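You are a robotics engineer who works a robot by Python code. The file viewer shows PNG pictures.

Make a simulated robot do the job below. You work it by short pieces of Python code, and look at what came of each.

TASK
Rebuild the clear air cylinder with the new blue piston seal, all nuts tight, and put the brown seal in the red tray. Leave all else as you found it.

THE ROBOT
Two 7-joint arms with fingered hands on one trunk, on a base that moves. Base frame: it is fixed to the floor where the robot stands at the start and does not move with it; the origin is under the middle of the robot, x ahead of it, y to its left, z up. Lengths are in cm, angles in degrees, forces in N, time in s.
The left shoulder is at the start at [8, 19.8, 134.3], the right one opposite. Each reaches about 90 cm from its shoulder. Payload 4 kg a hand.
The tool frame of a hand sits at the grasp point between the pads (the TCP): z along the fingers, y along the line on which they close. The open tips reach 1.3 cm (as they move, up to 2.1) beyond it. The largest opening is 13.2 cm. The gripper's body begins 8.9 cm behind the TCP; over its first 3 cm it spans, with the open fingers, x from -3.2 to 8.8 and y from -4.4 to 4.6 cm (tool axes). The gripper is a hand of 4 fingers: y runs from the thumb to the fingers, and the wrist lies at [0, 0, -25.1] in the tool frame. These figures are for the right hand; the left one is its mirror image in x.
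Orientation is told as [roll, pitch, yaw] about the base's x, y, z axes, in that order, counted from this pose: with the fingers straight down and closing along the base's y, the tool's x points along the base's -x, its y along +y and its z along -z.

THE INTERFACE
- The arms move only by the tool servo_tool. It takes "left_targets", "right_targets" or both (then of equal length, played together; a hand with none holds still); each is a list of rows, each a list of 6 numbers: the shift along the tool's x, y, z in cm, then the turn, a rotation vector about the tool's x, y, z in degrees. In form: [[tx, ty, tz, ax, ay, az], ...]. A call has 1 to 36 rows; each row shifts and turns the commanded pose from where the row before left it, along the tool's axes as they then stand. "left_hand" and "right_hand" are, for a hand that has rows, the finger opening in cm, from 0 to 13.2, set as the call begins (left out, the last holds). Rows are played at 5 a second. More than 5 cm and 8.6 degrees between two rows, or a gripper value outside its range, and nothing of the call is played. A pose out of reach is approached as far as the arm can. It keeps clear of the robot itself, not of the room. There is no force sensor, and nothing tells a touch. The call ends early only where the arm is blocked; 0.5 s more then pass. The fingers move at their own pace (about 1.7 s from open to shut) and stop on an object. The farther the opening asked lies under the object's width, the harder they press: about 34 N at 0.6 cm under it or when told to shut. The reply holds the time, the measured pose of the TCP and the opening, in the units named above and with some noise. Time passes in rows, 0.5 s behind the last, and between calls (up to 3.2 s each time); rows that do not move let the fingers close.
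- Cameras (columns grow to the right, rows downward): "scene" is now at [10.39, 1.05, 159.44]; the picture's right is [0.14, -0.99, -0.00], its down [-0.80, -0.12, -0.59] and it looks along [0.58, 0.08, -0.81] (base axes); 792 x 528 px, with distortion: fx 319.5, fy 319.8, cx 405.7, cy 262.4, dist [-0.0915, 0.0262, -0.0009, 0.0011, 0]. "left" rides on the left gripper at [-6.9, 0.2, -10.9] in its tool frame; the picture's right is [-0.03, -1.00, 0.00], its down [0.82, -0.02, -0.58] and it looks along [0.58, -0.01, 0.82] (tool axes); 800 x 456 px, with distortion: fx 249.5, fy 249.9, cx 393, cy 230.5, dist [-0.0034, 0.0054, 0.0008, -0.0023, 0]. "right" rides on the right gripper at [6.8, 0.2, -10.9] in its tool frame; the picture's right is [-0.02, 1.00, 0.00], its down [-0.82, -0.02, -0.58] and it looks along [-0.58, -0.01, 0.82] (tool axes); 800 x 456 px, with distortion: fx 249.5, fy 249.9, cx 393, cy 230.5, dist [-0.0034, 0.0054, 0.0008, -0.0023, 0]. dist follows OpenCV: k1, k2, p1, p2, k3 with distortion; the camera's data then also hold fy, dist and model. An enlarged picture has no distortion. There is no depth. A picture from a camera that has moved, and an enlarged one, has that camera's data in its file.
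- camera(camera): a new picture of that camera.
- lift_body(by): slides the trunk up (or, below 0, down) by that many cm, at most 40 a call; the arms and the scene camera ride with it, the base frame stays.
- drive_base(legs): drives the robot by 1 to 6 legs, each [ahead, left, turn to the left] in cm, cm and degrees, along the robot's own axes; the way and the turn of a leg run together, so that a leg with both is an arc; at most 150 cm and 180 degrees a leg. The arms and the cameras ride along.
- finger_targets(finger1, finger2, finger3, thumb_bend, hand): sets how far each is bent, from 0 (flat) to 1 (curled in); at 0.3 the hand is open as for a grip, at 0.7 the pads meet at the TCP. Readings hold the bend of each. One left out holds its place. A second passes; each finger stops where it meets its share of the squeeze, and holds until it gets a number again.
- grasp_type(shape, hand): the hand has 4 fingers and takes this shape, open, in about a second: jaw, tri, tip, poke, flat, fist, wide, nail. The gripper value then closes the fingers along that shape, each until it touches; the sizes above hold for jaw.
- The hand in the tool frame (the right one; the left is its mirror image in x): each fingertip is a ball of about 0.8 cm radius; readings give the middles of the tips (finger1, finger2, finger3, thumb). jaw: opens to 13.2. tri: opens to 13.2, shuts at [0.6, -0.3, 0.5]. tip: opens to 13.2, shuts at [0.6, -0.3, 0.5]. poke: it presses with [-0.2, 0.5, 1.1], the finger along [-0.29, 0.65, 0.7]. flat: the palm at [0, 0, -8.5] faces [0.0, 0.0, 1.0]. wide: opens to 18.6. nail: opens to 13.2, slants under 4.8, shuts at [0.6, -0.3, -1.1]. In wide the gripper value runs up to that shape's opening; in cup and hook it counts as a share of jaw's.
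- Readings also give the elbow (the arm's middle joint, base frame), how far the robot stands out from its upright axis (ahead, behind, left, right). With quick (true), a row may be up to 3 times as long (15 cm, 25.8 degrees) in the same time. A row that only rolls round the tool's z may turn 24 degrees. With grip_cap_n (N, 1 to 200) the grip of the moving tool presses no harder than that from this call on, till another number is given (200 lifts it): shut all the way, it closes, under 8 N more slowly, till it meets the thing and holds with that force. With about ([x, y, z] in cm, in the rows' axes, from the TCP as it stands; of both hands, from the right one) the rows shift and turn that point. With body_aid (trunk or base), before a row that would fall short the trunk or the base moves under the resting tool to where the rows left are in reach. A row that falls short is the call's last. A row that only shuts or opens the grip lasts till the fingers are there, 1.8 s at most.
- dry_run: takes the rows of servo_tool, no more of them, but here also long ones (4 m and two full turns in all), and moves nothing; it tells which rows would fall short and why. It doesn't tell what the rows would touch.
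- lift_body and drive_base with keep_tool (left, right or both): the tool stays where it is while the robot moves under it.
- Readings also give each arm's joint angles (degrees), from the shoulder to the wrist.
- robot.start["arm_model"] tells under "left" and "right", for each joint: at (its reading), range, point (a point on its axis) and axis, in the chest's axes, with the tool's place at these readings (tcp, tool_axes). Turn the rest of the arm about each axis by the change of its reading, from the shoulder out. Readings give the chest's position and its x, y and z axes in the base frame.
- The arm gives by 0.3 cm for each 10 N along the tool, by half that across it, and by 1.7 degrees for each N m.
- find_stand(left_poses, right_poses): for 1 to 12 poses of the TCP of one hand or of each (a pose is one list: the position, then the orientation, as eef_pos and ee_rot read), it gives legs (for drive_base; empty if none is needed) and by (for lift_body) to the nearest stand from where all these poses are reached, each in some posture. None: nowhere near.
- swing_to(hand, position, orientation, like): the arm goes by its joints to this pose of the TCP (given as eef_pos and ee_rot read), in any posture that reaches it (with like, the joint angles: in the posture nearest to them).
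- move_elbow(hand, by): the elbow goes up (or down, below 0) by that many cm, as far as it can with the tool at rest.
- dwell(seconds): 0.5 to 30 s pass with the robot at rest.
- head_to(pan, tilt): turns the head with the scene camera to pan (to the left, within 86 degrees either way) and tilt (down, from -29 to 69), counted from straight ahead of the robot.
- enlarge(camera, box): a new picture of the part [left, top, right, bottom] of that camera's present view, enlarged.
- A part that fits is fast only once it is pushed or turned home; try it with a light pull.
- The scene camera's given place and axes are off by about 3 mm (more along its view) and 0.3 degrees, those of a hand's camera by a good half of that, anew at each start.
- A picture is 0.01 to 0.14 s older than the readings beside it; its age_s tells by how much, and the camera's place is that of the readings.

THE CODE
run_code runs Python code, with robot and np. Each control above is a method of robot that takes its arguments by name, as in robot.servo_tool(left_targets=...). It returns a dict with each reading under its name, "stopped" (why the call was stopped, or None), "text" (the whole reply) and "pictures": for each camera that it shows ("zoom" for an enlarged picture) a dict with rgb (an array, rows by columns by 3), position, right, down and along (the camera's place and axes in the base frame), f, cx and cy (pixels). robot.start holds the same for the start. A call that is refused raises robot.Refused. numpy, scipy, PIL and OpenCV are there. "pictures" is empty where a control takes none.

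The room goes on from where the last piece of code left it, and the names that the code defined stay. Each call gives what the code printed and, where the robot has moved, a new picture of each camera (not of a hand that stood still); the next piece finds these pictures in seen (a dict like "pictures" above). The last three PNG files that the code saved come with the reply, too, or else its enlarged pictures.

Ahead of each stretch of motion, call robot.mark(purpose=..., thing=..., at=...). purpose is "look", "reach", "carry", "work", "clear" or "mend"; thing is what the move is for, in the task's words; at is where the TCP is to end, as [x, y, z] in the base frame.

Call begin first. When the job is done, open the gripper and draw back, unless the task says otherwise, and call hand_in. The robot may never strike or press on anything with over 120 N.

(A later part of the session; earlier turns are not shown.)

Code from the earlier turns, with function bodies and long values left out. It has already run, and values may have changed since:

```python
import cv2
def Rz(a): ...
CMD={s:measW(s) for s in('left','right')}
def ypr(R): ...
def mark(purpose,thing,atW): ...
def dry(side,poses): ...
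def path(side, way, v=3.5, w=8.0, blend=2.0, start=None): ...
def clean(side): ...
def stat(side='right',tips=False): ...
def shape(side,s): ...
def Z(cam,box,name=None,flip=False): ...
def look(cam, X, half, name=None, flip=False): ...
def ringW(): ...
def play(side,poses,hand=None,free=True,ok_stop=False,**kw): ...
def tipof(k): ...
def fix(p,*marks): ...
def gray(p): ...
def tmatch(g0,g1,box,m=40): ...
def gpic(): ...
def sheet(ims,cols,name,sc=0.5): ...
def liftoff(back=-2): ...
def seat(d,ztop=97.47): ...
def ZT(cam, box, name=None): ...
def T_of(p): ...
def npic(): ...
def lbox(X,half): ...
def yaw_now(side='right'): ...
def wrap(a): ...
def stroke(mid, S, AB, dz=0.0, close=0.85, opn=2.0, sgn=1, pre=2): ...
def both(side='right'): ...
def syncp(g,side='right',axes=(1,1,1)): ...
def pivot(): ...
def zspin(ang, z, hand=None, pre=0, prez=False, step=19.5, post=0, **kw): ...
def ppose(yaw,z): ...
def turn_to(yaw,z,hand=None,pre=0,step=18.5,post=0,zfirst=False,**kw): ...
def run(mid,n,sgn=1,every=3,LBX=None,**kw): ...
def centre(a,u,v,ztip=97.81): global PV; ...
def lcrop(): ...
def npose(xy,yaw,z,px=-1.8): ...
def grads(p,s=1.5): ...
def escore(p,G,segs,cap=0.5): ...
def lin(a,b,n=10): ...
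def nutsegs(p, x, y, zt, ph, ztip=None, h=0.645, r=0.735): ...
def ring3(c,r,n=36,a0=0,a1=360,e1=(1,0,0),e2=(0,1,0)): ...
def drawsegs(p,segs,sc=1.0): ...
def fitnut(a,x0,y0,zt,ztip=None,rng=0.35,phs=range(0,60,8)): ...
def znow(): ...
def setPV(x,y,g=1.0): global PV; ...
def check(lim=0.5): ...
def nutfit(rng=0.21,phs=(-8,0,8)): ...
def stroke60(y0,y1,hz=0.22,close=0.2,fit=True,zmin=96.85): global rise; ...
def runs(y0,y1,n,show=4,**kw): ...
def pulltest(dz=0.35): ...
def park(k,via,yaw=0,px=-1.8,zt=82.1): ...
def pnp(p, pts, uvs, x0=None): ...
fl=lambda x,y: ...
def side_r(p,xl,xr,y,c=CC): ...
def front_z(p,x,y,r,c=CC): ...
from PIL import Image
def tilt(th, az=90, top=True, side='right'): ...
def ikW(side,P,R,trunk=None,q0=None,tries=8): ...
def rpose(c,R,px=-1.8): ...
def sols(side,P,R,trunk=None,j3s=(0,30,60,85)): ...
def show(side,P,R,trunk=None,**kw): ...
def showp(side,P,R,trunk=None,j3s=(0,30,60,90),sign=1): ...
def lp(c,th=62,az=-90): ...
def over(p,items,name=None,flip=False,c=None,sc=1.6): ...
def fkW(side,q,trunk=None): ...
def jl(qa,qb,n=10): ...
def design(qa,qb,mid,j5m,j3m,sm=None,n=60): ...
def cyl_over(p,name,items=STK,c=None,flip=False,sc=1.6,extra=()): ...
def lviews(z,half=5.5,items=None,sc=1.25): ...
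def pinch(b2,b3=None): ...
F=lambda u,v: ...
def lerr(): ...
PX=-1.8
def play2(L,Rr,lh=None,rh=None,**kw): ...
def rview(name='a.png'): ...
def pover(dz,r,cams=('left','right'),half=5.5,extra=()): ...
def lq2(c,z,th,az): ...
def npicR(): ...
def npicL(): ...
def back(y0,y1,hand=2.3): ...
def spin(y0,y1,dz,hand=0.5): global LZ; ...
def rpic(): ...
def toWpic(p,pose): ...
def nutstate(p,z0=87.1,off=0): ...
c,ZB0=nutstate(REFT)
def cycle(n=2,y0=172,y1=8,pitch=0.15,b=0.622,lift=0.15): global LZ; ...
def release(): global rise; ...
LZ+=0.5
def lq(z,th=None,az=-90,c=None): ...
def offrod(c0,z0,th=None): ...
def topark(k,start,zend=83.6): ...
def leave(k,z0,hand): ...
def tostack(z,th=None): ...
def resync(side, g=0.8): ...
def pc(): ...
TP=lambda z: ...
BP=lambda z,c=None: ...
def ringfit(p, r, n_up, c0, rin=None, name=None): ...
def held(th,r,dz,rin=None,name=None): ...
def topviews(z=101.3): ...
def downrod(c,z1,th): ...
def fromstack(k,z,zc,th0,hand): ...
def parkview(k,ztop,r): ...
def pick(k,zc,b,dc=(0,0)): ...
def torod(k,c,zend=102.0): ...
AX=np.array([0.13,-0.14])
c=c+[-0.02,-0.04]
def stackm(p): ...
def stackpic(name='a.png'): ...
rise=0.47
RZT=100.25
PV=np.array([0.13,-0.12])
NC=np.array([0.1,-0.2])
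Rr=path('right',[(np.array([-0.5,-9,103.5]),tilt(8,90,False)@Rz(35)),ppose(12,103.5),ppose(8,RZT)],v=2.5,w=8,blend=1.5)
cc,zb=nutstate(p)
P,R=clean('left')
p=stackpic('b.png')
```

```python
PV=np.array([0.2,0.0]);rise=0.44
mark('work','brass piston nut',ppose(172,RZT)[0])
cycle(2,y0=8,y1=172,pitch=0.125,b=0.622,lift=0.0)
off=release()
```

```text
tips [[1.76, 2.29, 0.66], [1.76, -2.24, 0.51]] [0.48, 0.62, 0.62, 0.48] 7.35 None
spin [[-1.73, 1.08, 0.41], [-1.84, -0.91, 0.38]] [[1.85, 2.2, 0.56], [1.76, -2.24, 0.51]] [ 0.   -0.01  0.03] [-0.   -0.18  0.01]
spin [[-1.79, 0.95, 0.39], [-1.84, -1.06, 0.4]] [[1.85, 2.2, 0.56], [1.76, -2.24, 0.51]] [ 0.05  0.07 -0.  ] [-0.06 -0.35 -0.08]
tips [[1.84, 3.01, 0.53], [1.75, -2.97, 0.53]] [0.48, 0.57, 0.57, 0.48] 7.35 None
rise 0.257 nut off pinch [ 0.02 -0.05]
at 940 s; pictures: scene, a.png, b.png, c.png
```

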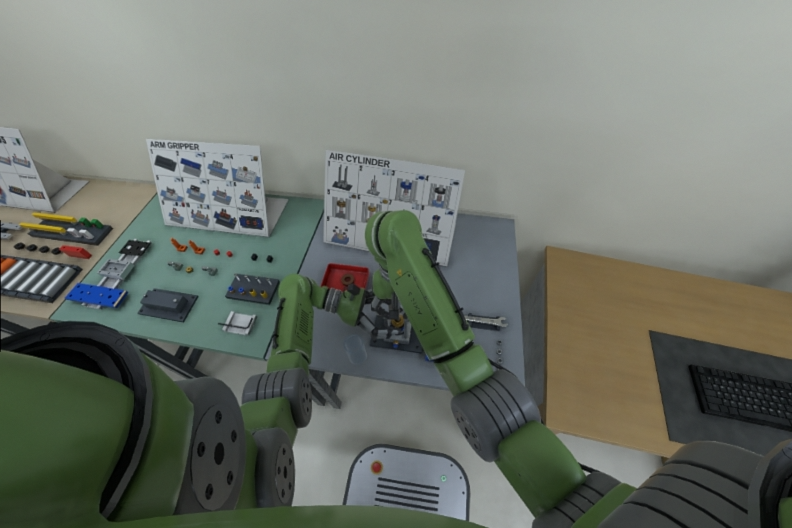

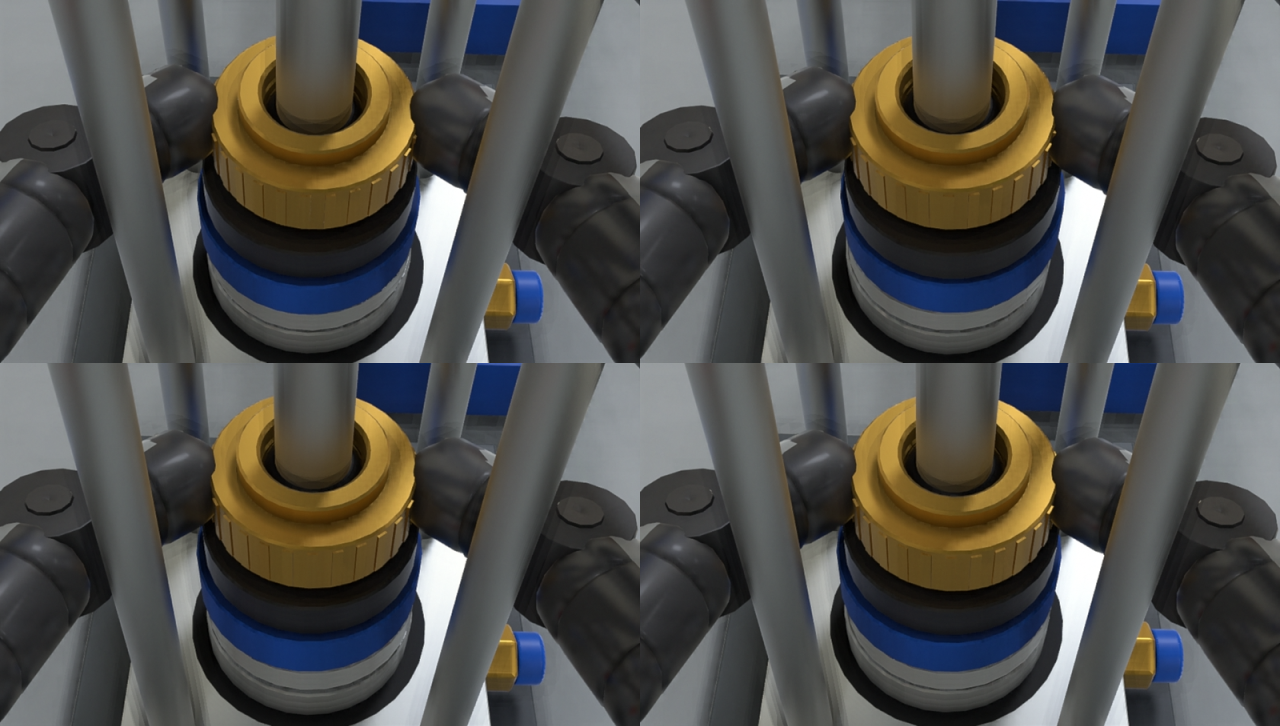

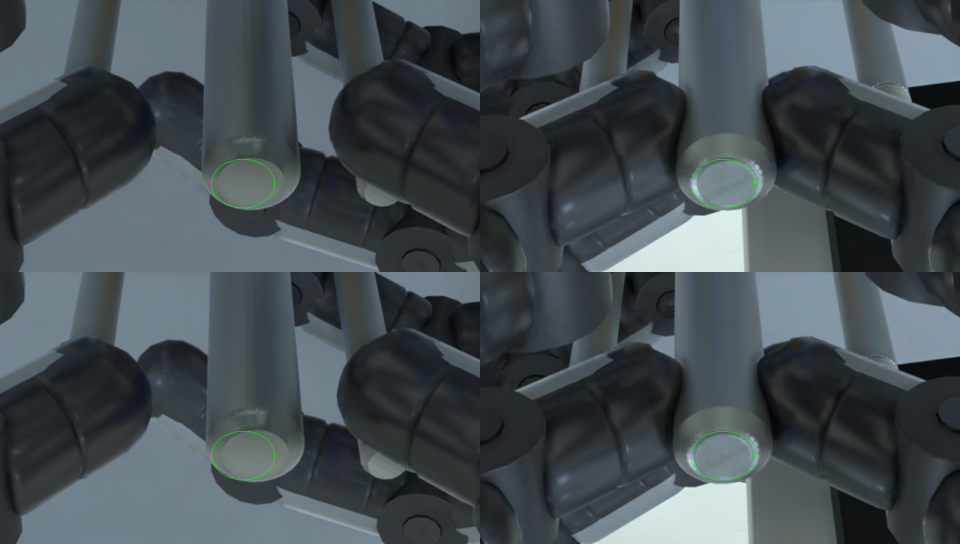

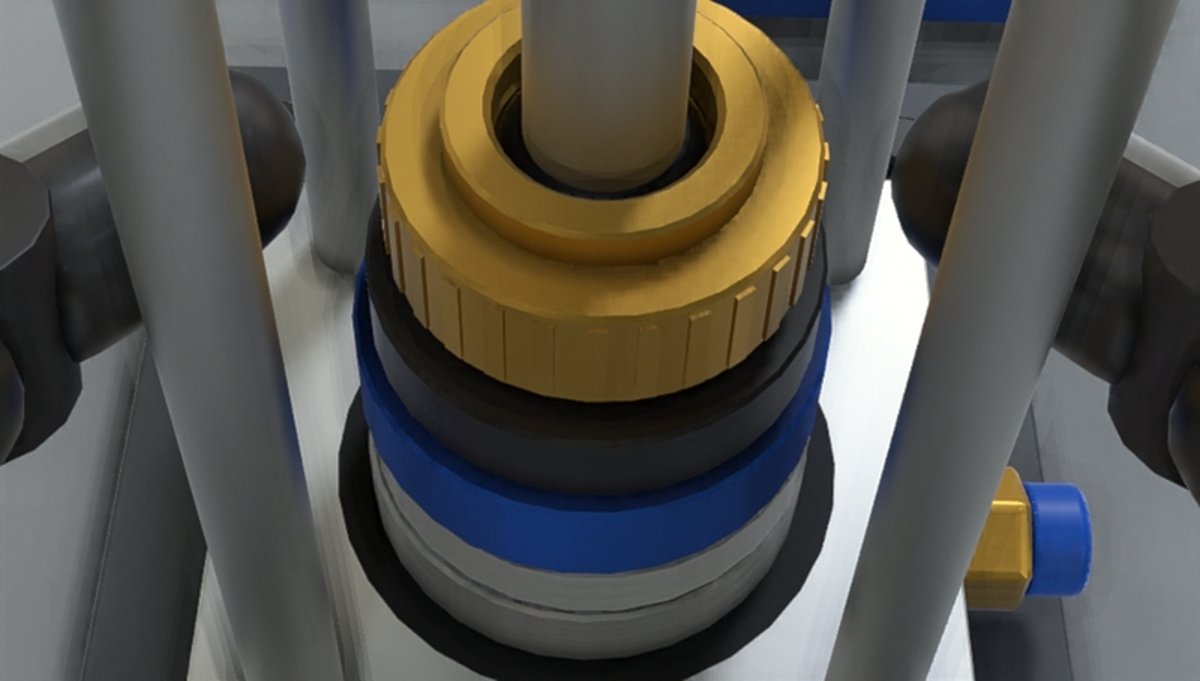

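```python
PV=np.array([0.22,0.06]);rise=0.3
cycle(2,y0=8,y1=172,pitch=0.14,b=0.622,lift=0.1)
off=release()
```

```text
tips [[1.83, 2.22, 0.49], [1.82, -2.17, 0.59]] [0.48, 0.61, 0.62, 0.48] 7.35 None
spin [[-1.74, 0.86, 0.57], [-1.82, -0.93, 0.49]] [[1.83, 2.22, 0.49], [1.77, -2.42, 0.67]] [-0.09  0.06 -0.04] [-0.03 -0.25 -0.08]
spin [[-1.69, 1.21, 0.55], [-1.81, -1.08, 0.57]] [[1.82, 2.25, 0.61], [1.81, -2.07, 0.6]] [-0.02  0.09 -0.06] [-0.18 -0.34 -0.05]
tips [[1.83, 2.98, 0.52], [1.86, -3.01, 0.47]] [0.48, 0.57, 0.56, 0.48] 7.35 None
rise 0.286 nut off pinch [-0.   -0.09]
at 954 s; pictures: scene, a.png, b.png, c.png
```

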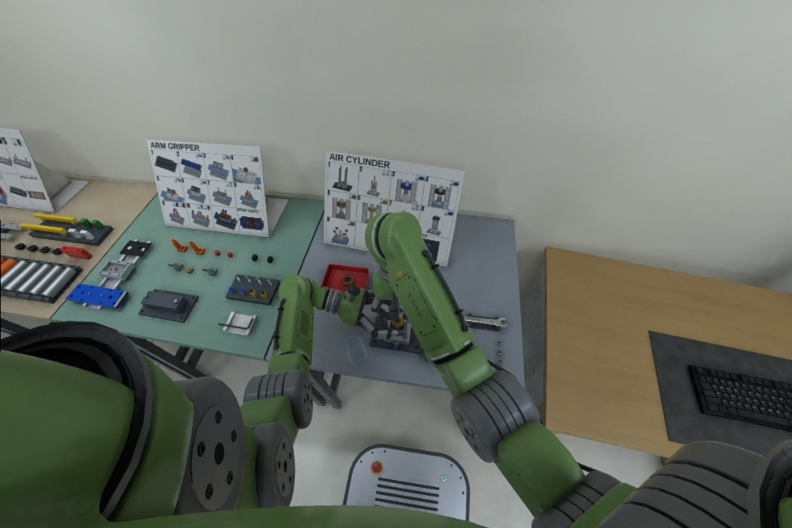

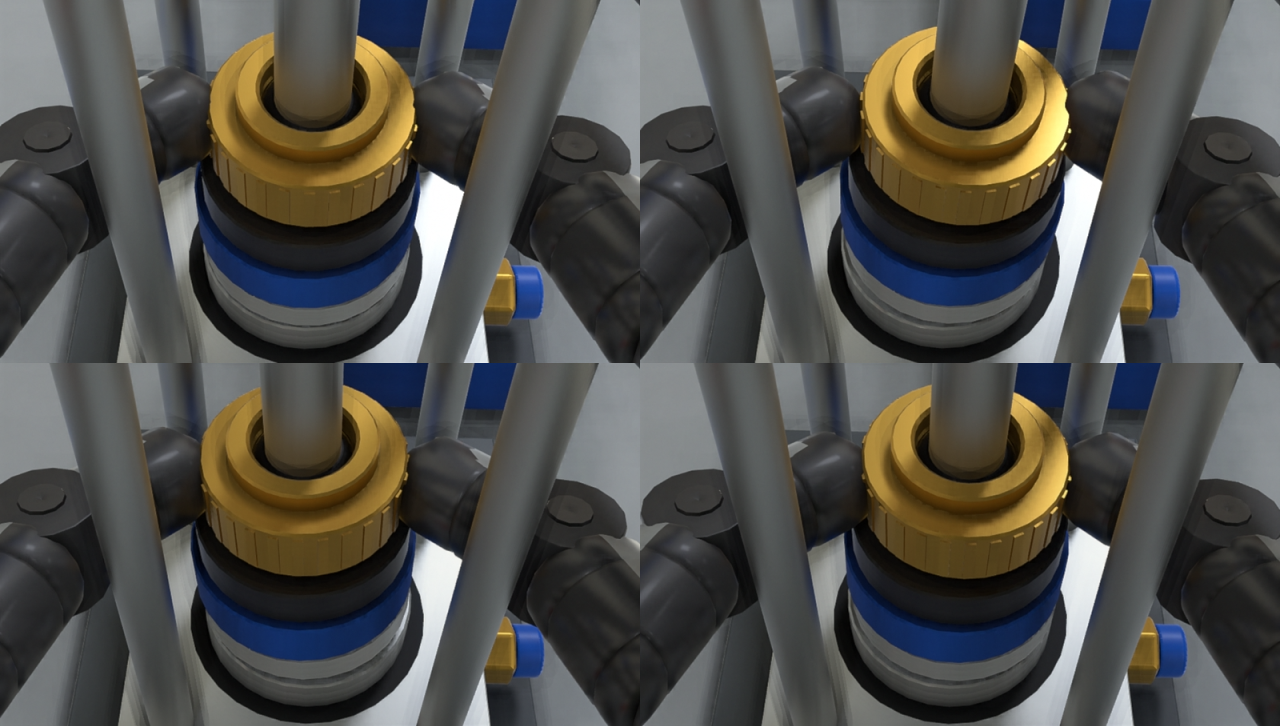

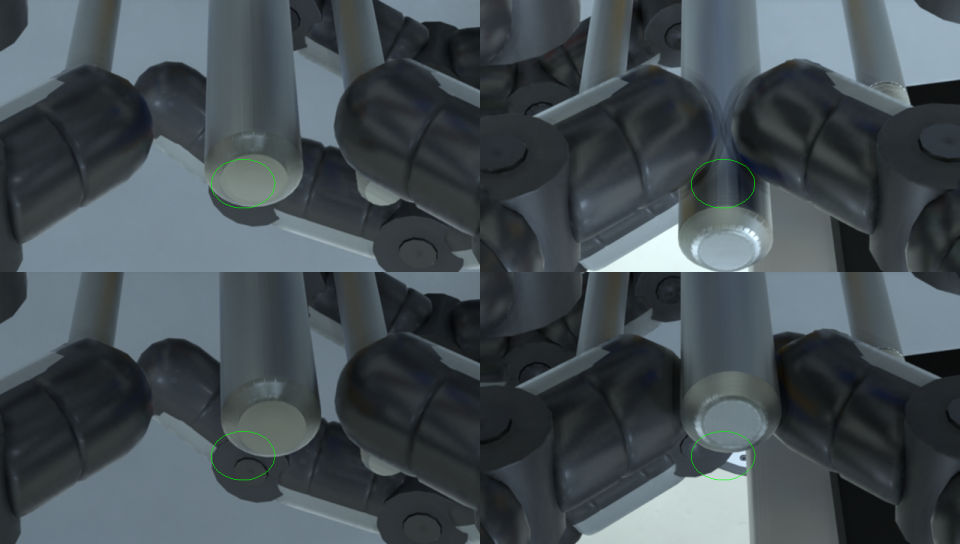

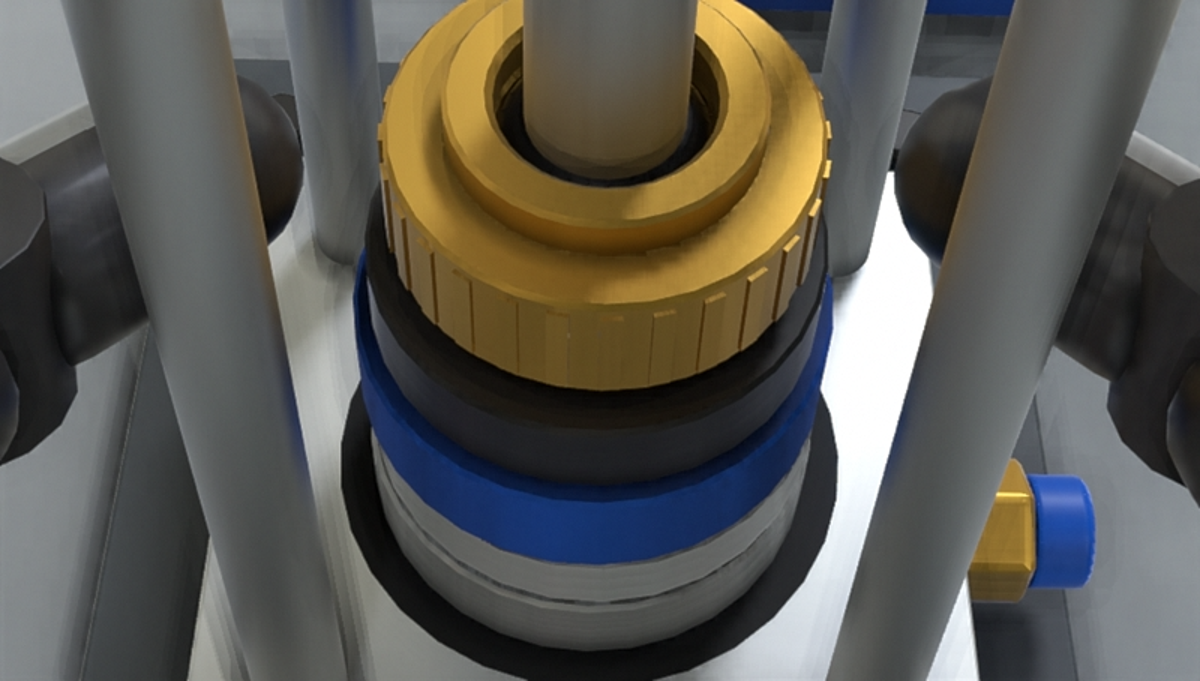

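```python
stat('left',True);stat('right',True)
p=rview('a.png')
for i in range(3):
    p=stackpic('b.png');c,zb=nutstate(p);print(c,zb-ZB0,stackm(p))
```

```text
left t 954.0 pos [ 0.08  0.02 91.78] rpy [ -0.54 -74.96 -89.4 ] err [-0.02  0.08 -0.07] [0.04 0.14 0.08] open 7.35 j [  19.    0.   28.   47.  117. -130.   27.] trunk 139.59 stop None
  tips [[-1.77, 4.4, 0.49], [1.83, 2.98, 0.52], [1.86, -3.01, 0.47], [-1.74, -4.33, 0.54]] [0.48, 0.57, 0.56, 0.48]
right t 954.0 pos [ -1.71  -0.61 100.18] rpy [-0.15 -0.1   7.83] err [-0.15 -0.42 -0.07] [-0.14 -0.12 -0.17] open 2.29 j [-37.  -2.  60.  55. 120. 148.  59.] trunk 139.59 stop None
  tips [[1.78, 1.87, 0.44], [-1.8, 1.99, 0.6], [-1.82, -2.05, 0.55], [1.78, -1.88, 0.49]] [0.63, 0.63, 0.63, 0.63]
[-0.03 -0.3  87.1 ] 0.2859227595212275 (np.float64(402.5), np.int64(260), np.int64(376))
[-0.03 -0.3  87.1 ] 0.2859227595212275 (np.float64(402.5), np.int64(260), np.int64(376))
[-0.03 -0.3  87.1 ] 0.2859227595212275 (np.float64(402.5), np.int64(260), np.int64(376))
at 954 s; pictures: a.png, b.png
```

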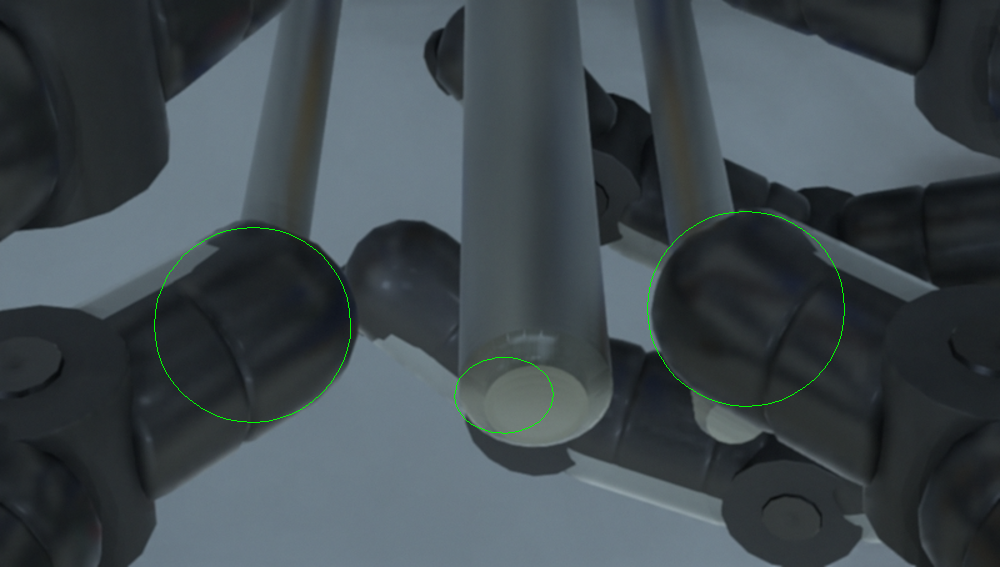

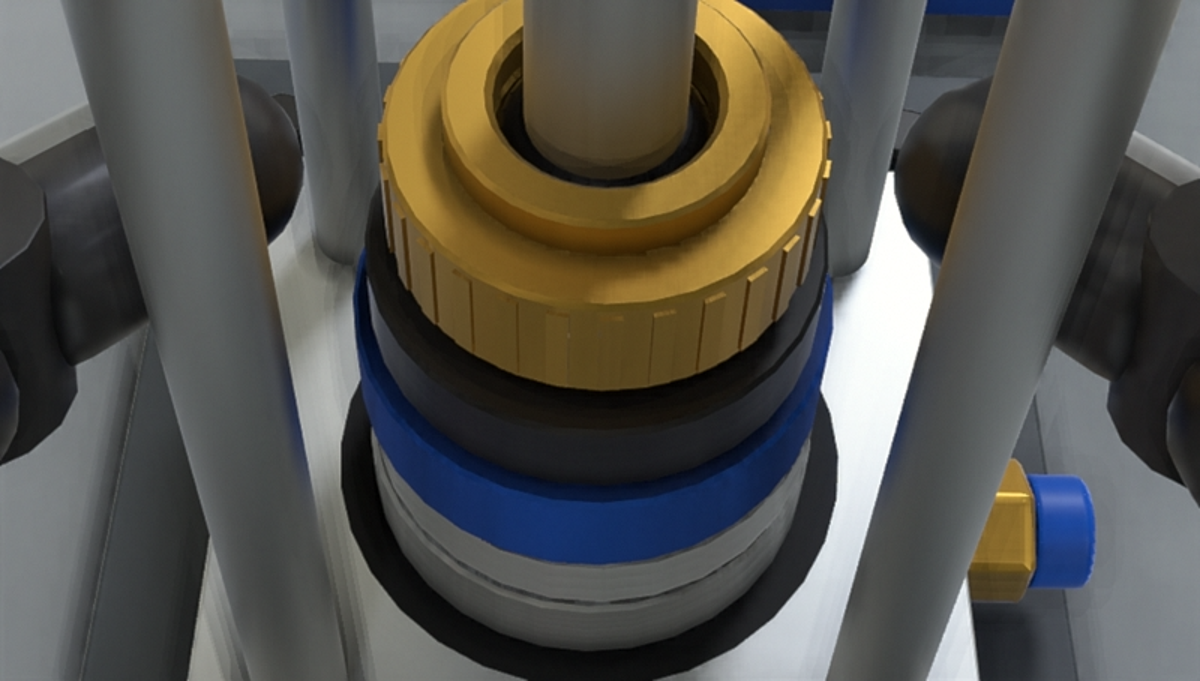

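```python
def cycle(n=2,y0=8,y1=172,pitch=0.125,b=0.622,lift=0.0):
    global LZ
    sg=1 if y1<y0 else -1
    LZ=89.66+rise
    resync('right',0.9)
    play2([lq2(NC,LZ,75,-90)],[ppose(y0,RZT)])
    pinch(b);Ls=[npicL()['rgb']];Rs=[rpic()];LZ+=lift
    for i in range(n):
        if i: resync('right',0.5);back(y1,y0);Rs.append(rpic())
        spin(y0,y1,sg*pitch*164/360);Ls.append(npicL()['rgb']);Rs.append(rpic())
    resync('right',0.5);back(y1,y0);Ls.append(npicL()['rgb'])
    sheet(Ls,2,'a.png',0.8);sheet(Rs,2,'b.png',0.6)
PV=np.array([0.12,-0.12]);rise=0.29
cycle(2)
off=release()
```

```text
tips [[1.76, 2.23, 0.52], [1.76, -2.16, 0.48]] [0.48, 0.61, 0.62, 0.48] 7.35 None
spin [[-1.79, 1.14, 0.44], [-1.82, -0.94, 0.5]] [[1.83, 2.17, 0.49], [1.76, -2.16, 0.48]] [ 0.02  0.08 -0.09] [ 0.02 -0.01 -0.01]
spin [[-1.82, 1.13, 0.55], [-1.83, -1.09, 0.46]] [[1.83, 2.17, 0.49], [1.76, -2.16, 0.48]] [ 0.02  0.08 -0.06] [-0.01 -0.03  0.03]
tips [[1.79, 2.96, 0.53], [1.79, -3.08, 0.52]] [0.48, 0.56, 0.56, 0.48] 7.35 None
rise 0.105 nut off pinch [ 0.03 -0.11]
at 968 s; pictures: scene, a.png, b.png, c.png
```

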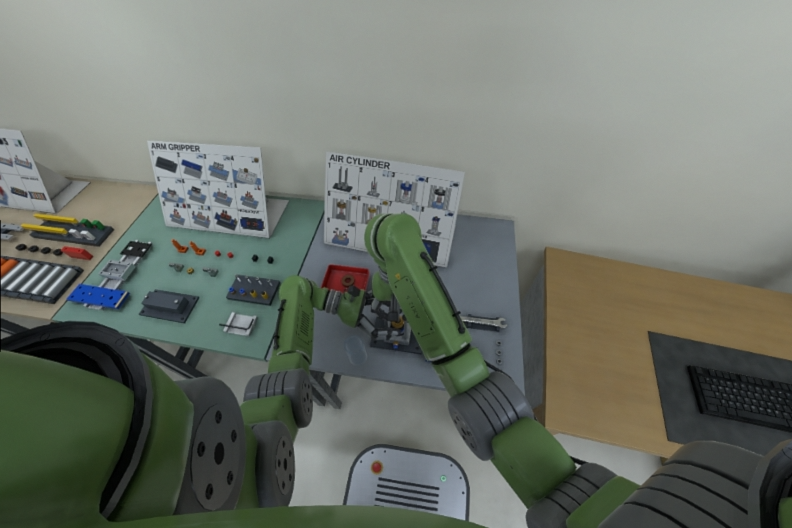

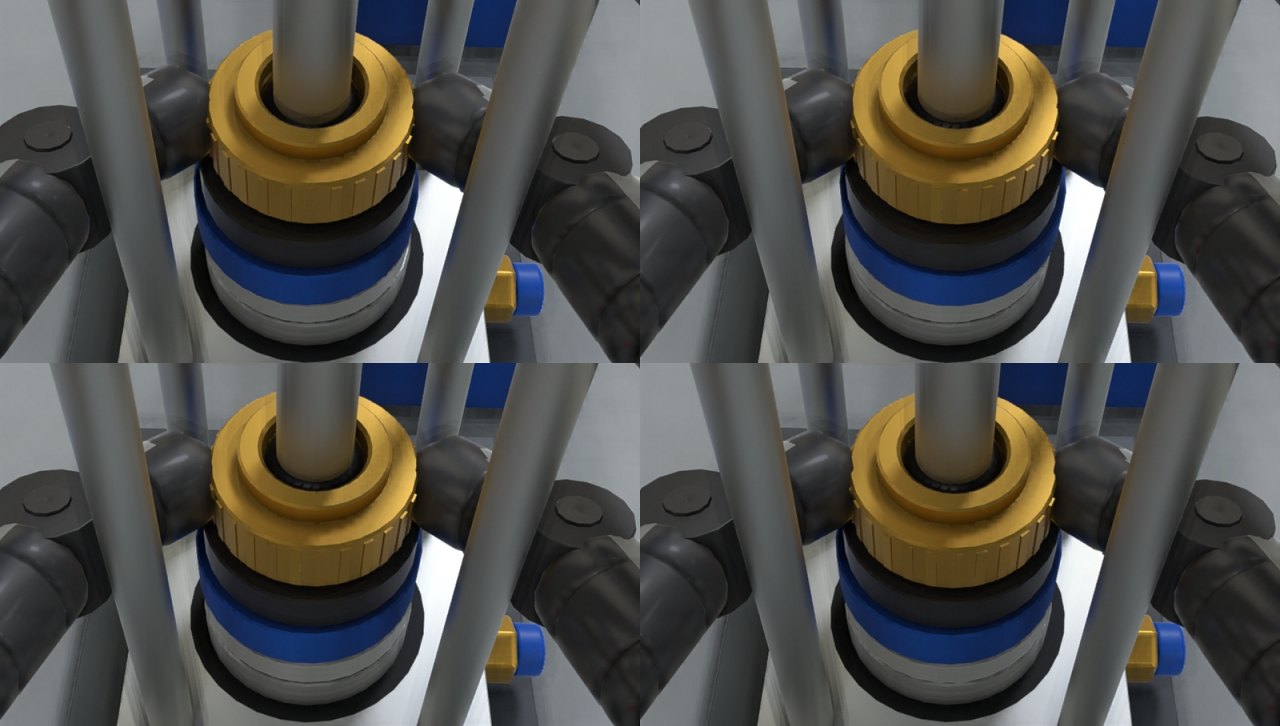

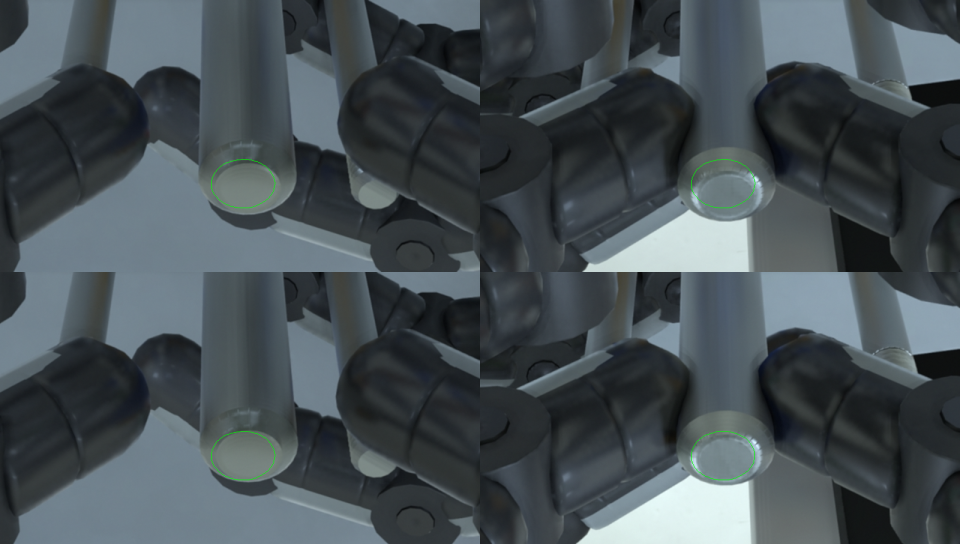

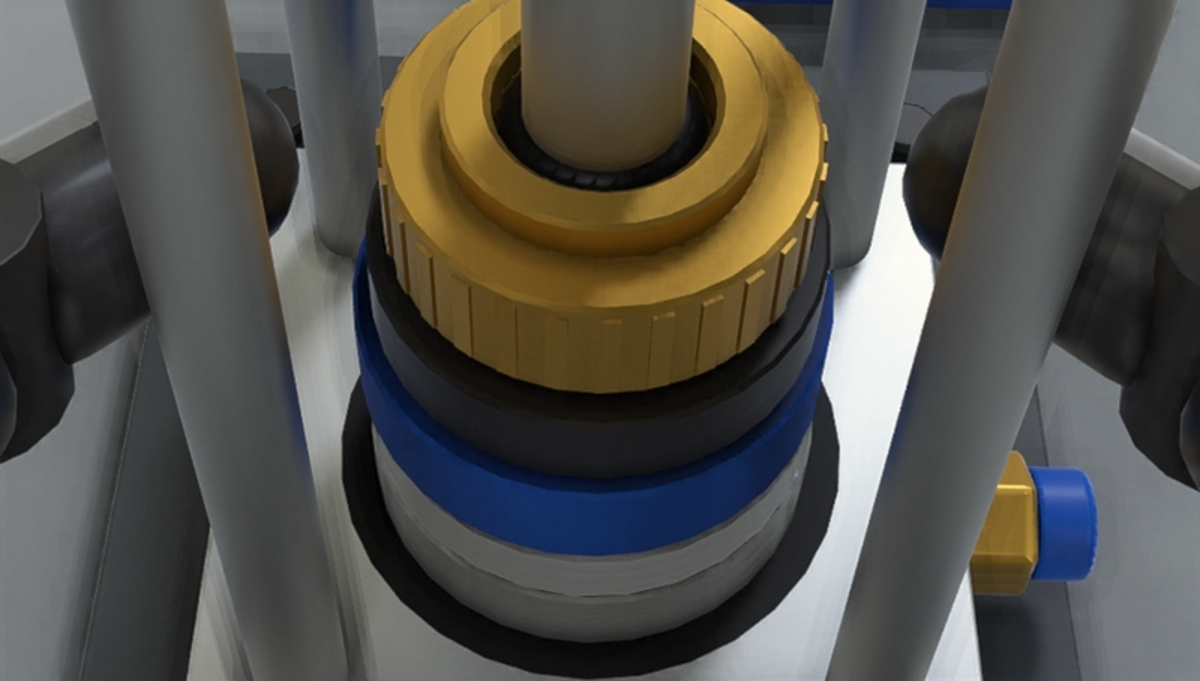

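```python
PV=np.array([0.13,-0.12]);rise=0.11
cycle(2,pitch=0.12)
off=release()
```

```text
tips [[1.81, 2.2, 0.57], [1.8, -2.17, 0.58]] [0.48, 0.62, 0.61, 0.48] 7.35 None
spin [[-1.82, 1.11, 0.48], [-1.82, -0.97, 0.41]] [[1.81, 2.2, 0.57], [1.8, -2.17, 0.58]] [ 0.05  0.15 -0.05] [ 0.05 -0.11 -0.09]
spin [[-1.8, 1.09, 0.39], [-1.76, -0.98, 0.43]] [[1.81, 2.2, 0.57], [1.8, -2.17, 0.58]] [-0.05  0.14 -0.13] [ 0.02 -0.1  -0.03]
tips [[1.73, 2.93, 0.59], [1.89, -3.03, 0.63]] [0.48, 0.57, 0.57, 0.48] 7.35 None
rise 0.007 nut off pinch [ 0.2  -0.19]
at 990 s; pictures: scene, left, a.png, b.png, c.png
```

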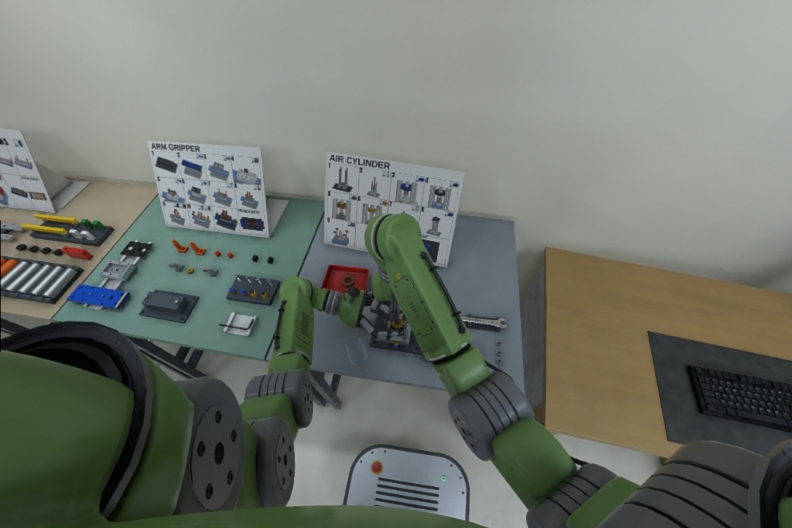

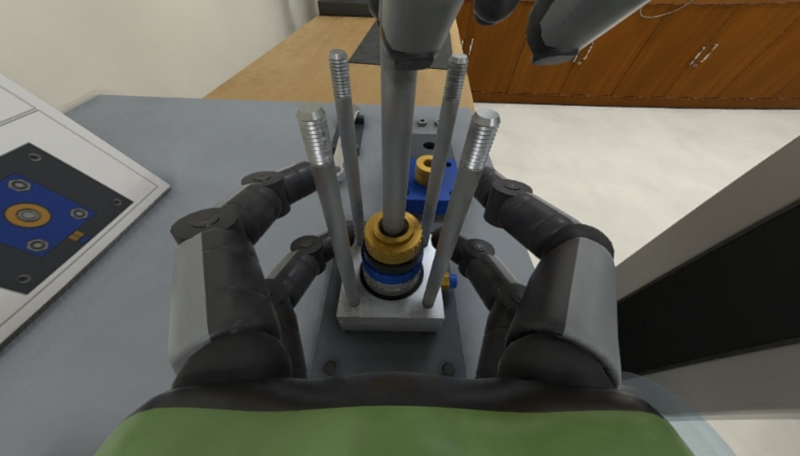

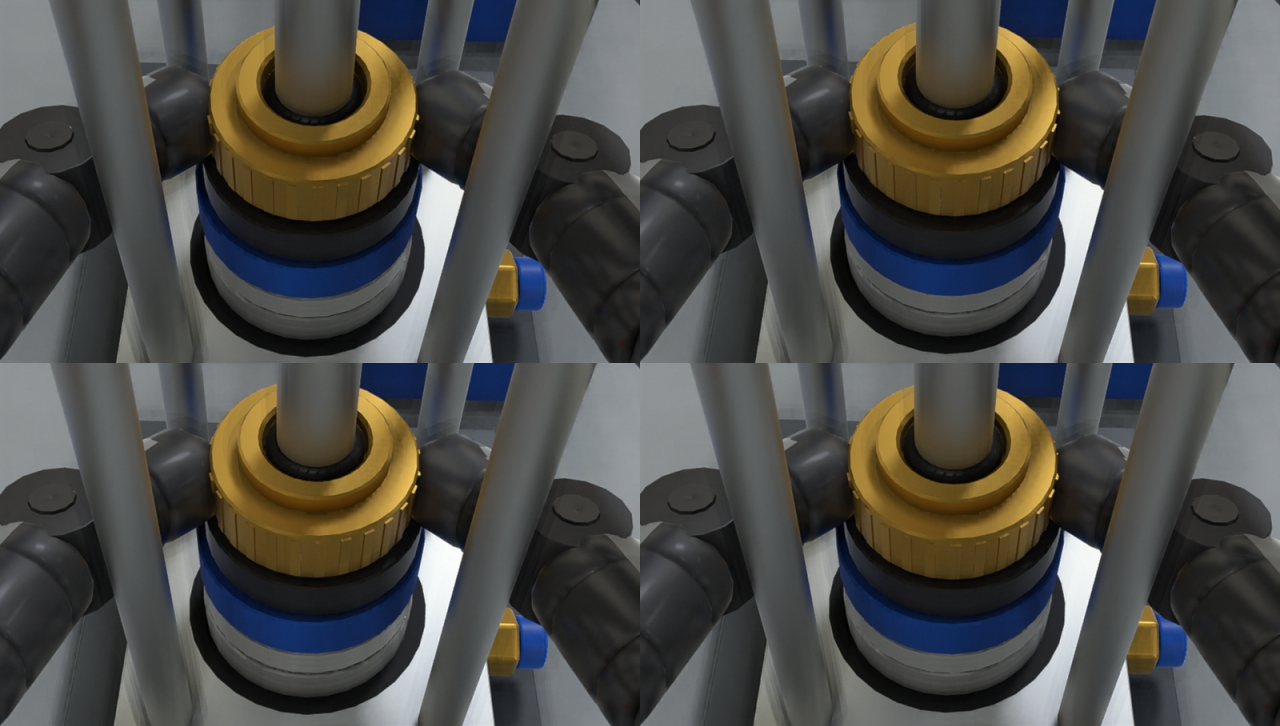

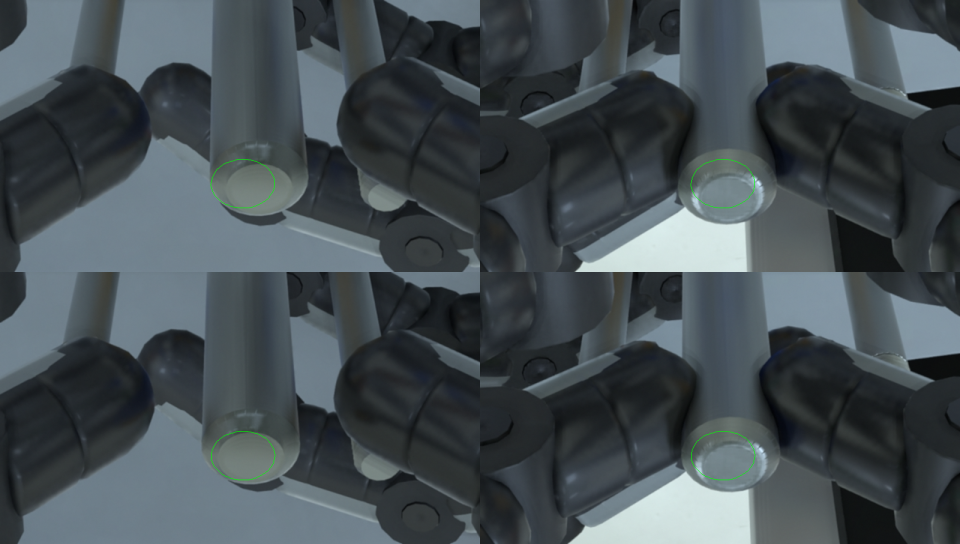

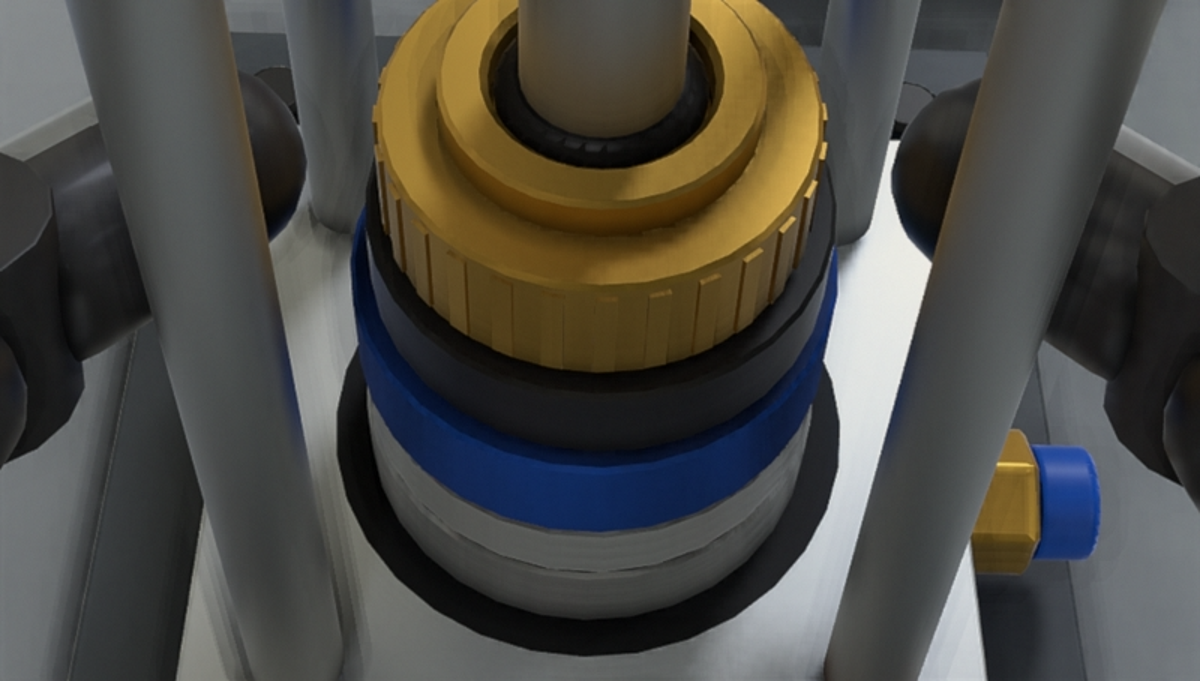

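```python
resync('left',0.8);resync('right',0.8)
PV=np.array([0.14,-0.09])
mark('reach','piston rod',ppose(90,100.5)[0])
ps=[ppose(y,z) for y,z in zip(np.linspace(8,90,11)[1:],np.linspace(100.25,102.0,11)[1:])]
play('right',ps,free=False)
shape('right','nail')
NC=np.array([0.12,-0.2])
Ls=path('left',[lq2(NC,89.68,65,-78)],v=2,w=3,blend=1)
Rs=[ppose(90,102.0)]*9+[ppose(90,101.4),ppose(90,100.9)]
play2(Ls,Rs,rh=0.1,grip_cap_n=200)
stat('left',True);stat('right',True)
p=ZT('right',[325,195,465,275],'a.png');p=npicR();Image.fromarray(p['rgb']).save('b.png');p=stackpic('c.png')
```

```text
left t 996.4 pos [ 0.2  -0.33 91.64] rpy [  0.89 -65.09 -78.83] err [0.04 0.06 0.06] [-0.02 -0.39 -0.02] open 7.35 j [  17.  -13.   29.   68.  102. -113.   30.] trunk 140.08 stop None
  tips [[-1.77, 4.4, 0.49], [1.73, 2.93, 0.59], [1.89, -3.03, 0.63], [-1.74, -4.33, 0.54]] [0.48, 0.57, 0.57, 0.48]
right t 996.4 pos [  0.24  -1.91 100.89] rpy [ 0.34 -0.03 89.9 ] err [ 0.1  -0.02 -0.01] [ 0.03  0.34 -0.1 ] open 7.19 j [-35.  -3.  69.  43. 126. 140. -19.] trunk 140.08 stop None
  tips [[1.8, 4.02, 0.3], [-1.83, 4.52, 0.61], [-1.8, -3.64, -0.41], [1.79, -4.45, 0.49]] [0.51, 0.47, 0.54, 0.47]
at 999 s; pictures: scene, right, left, a.png, b.png, c.png
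```

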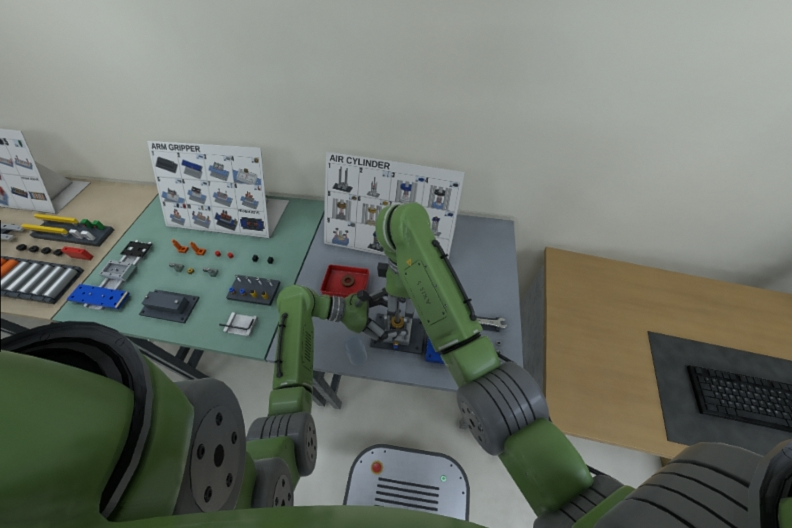

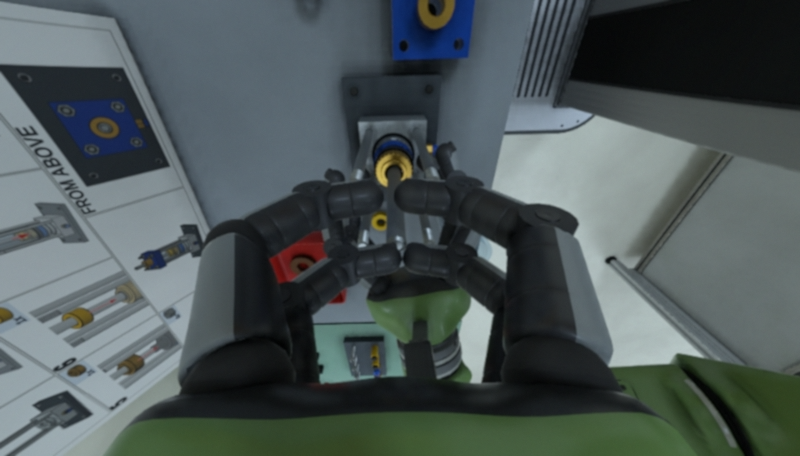

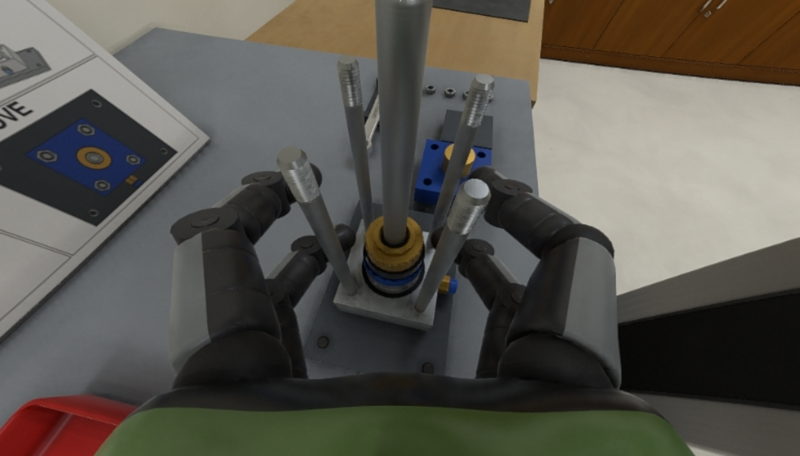

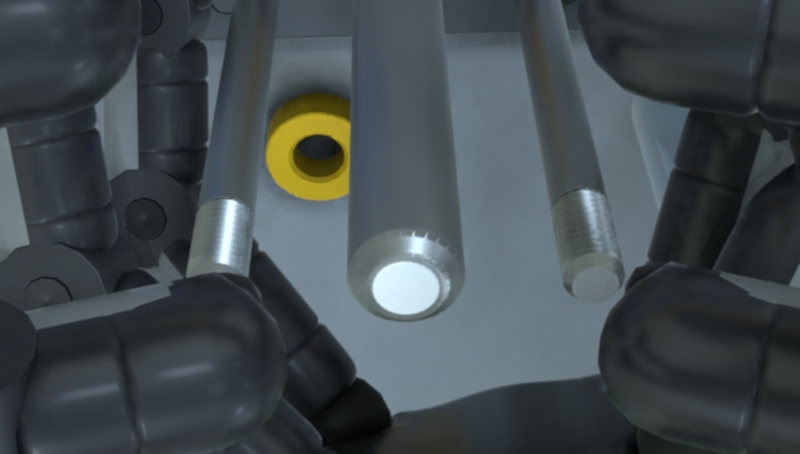

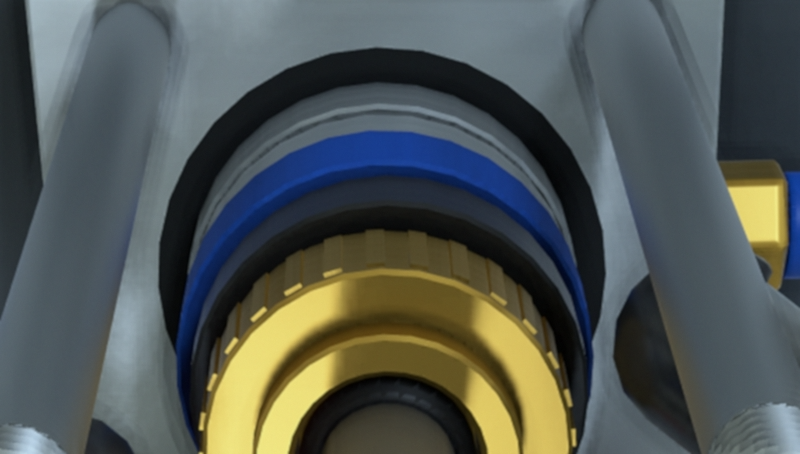

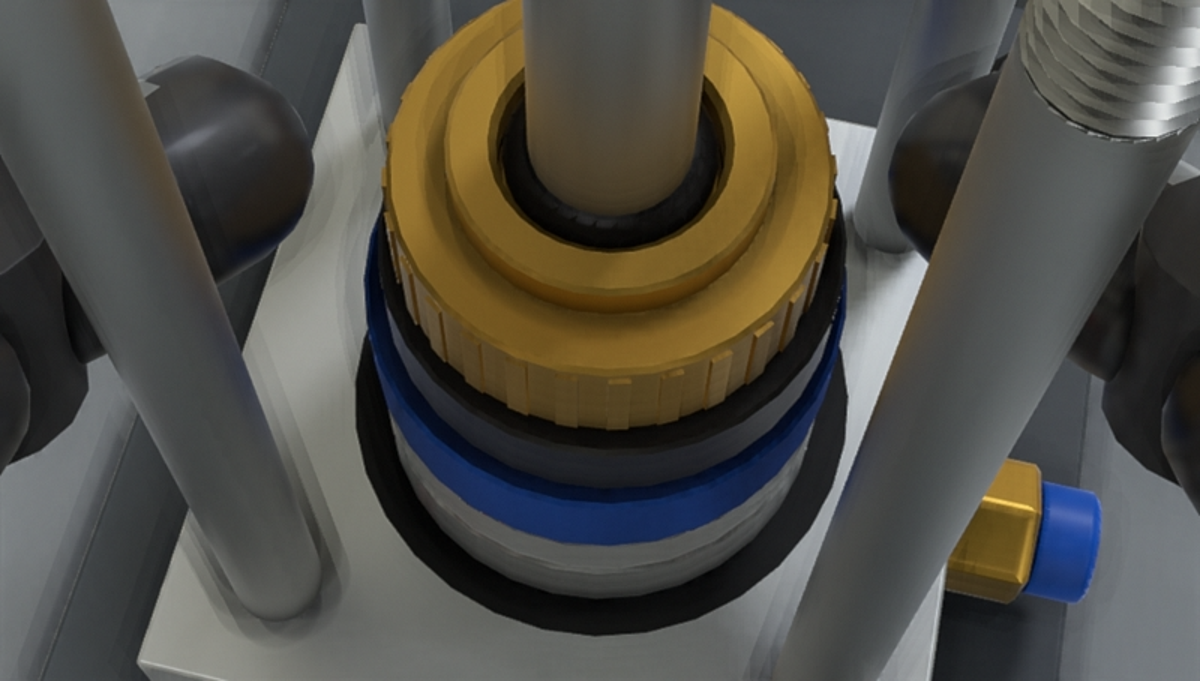

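```python
p=ZT('right',[345,160,445,240],'a.png')
look('scene',np.r_[AX,100.5],6,'b.png')
p=Z('left',[300,0,500,120],'c.png')
```

```text
at 999 s; pictures: a.png, b.png, c.png
```

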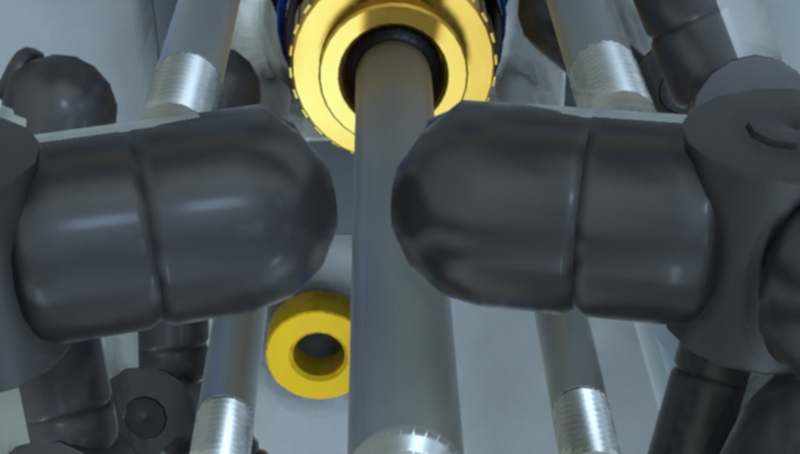

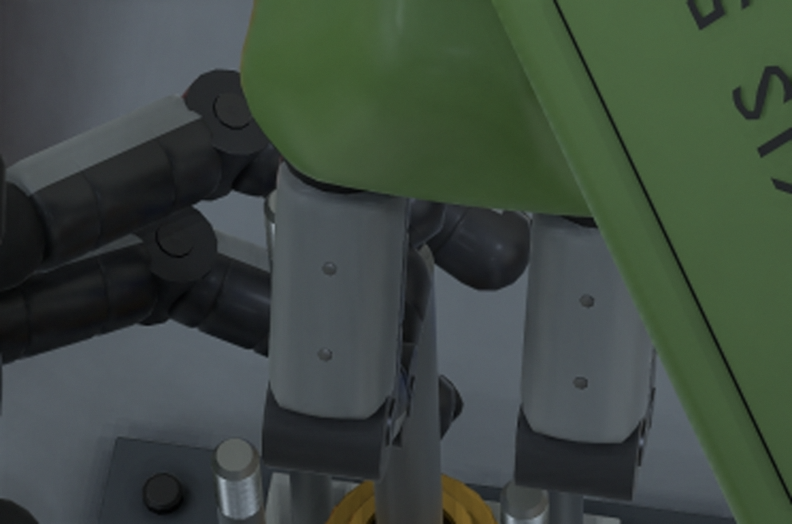

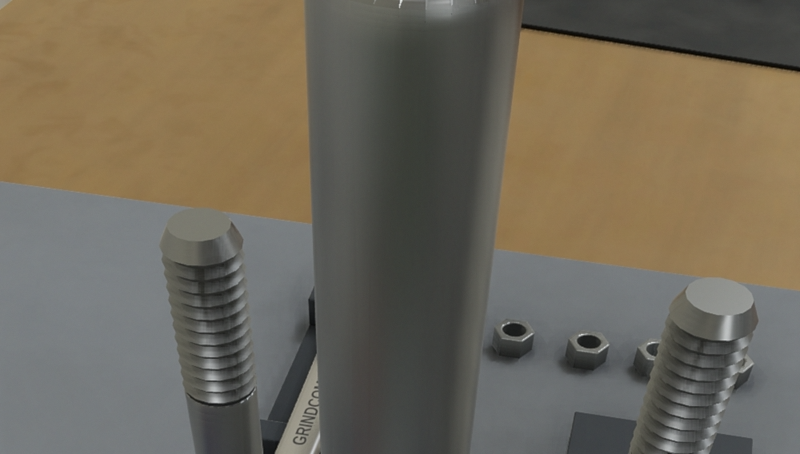

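```python
p=ZT('right',[345,222,455,292],'a.png')
```

```text
at 999 s; pictures: a.png
```

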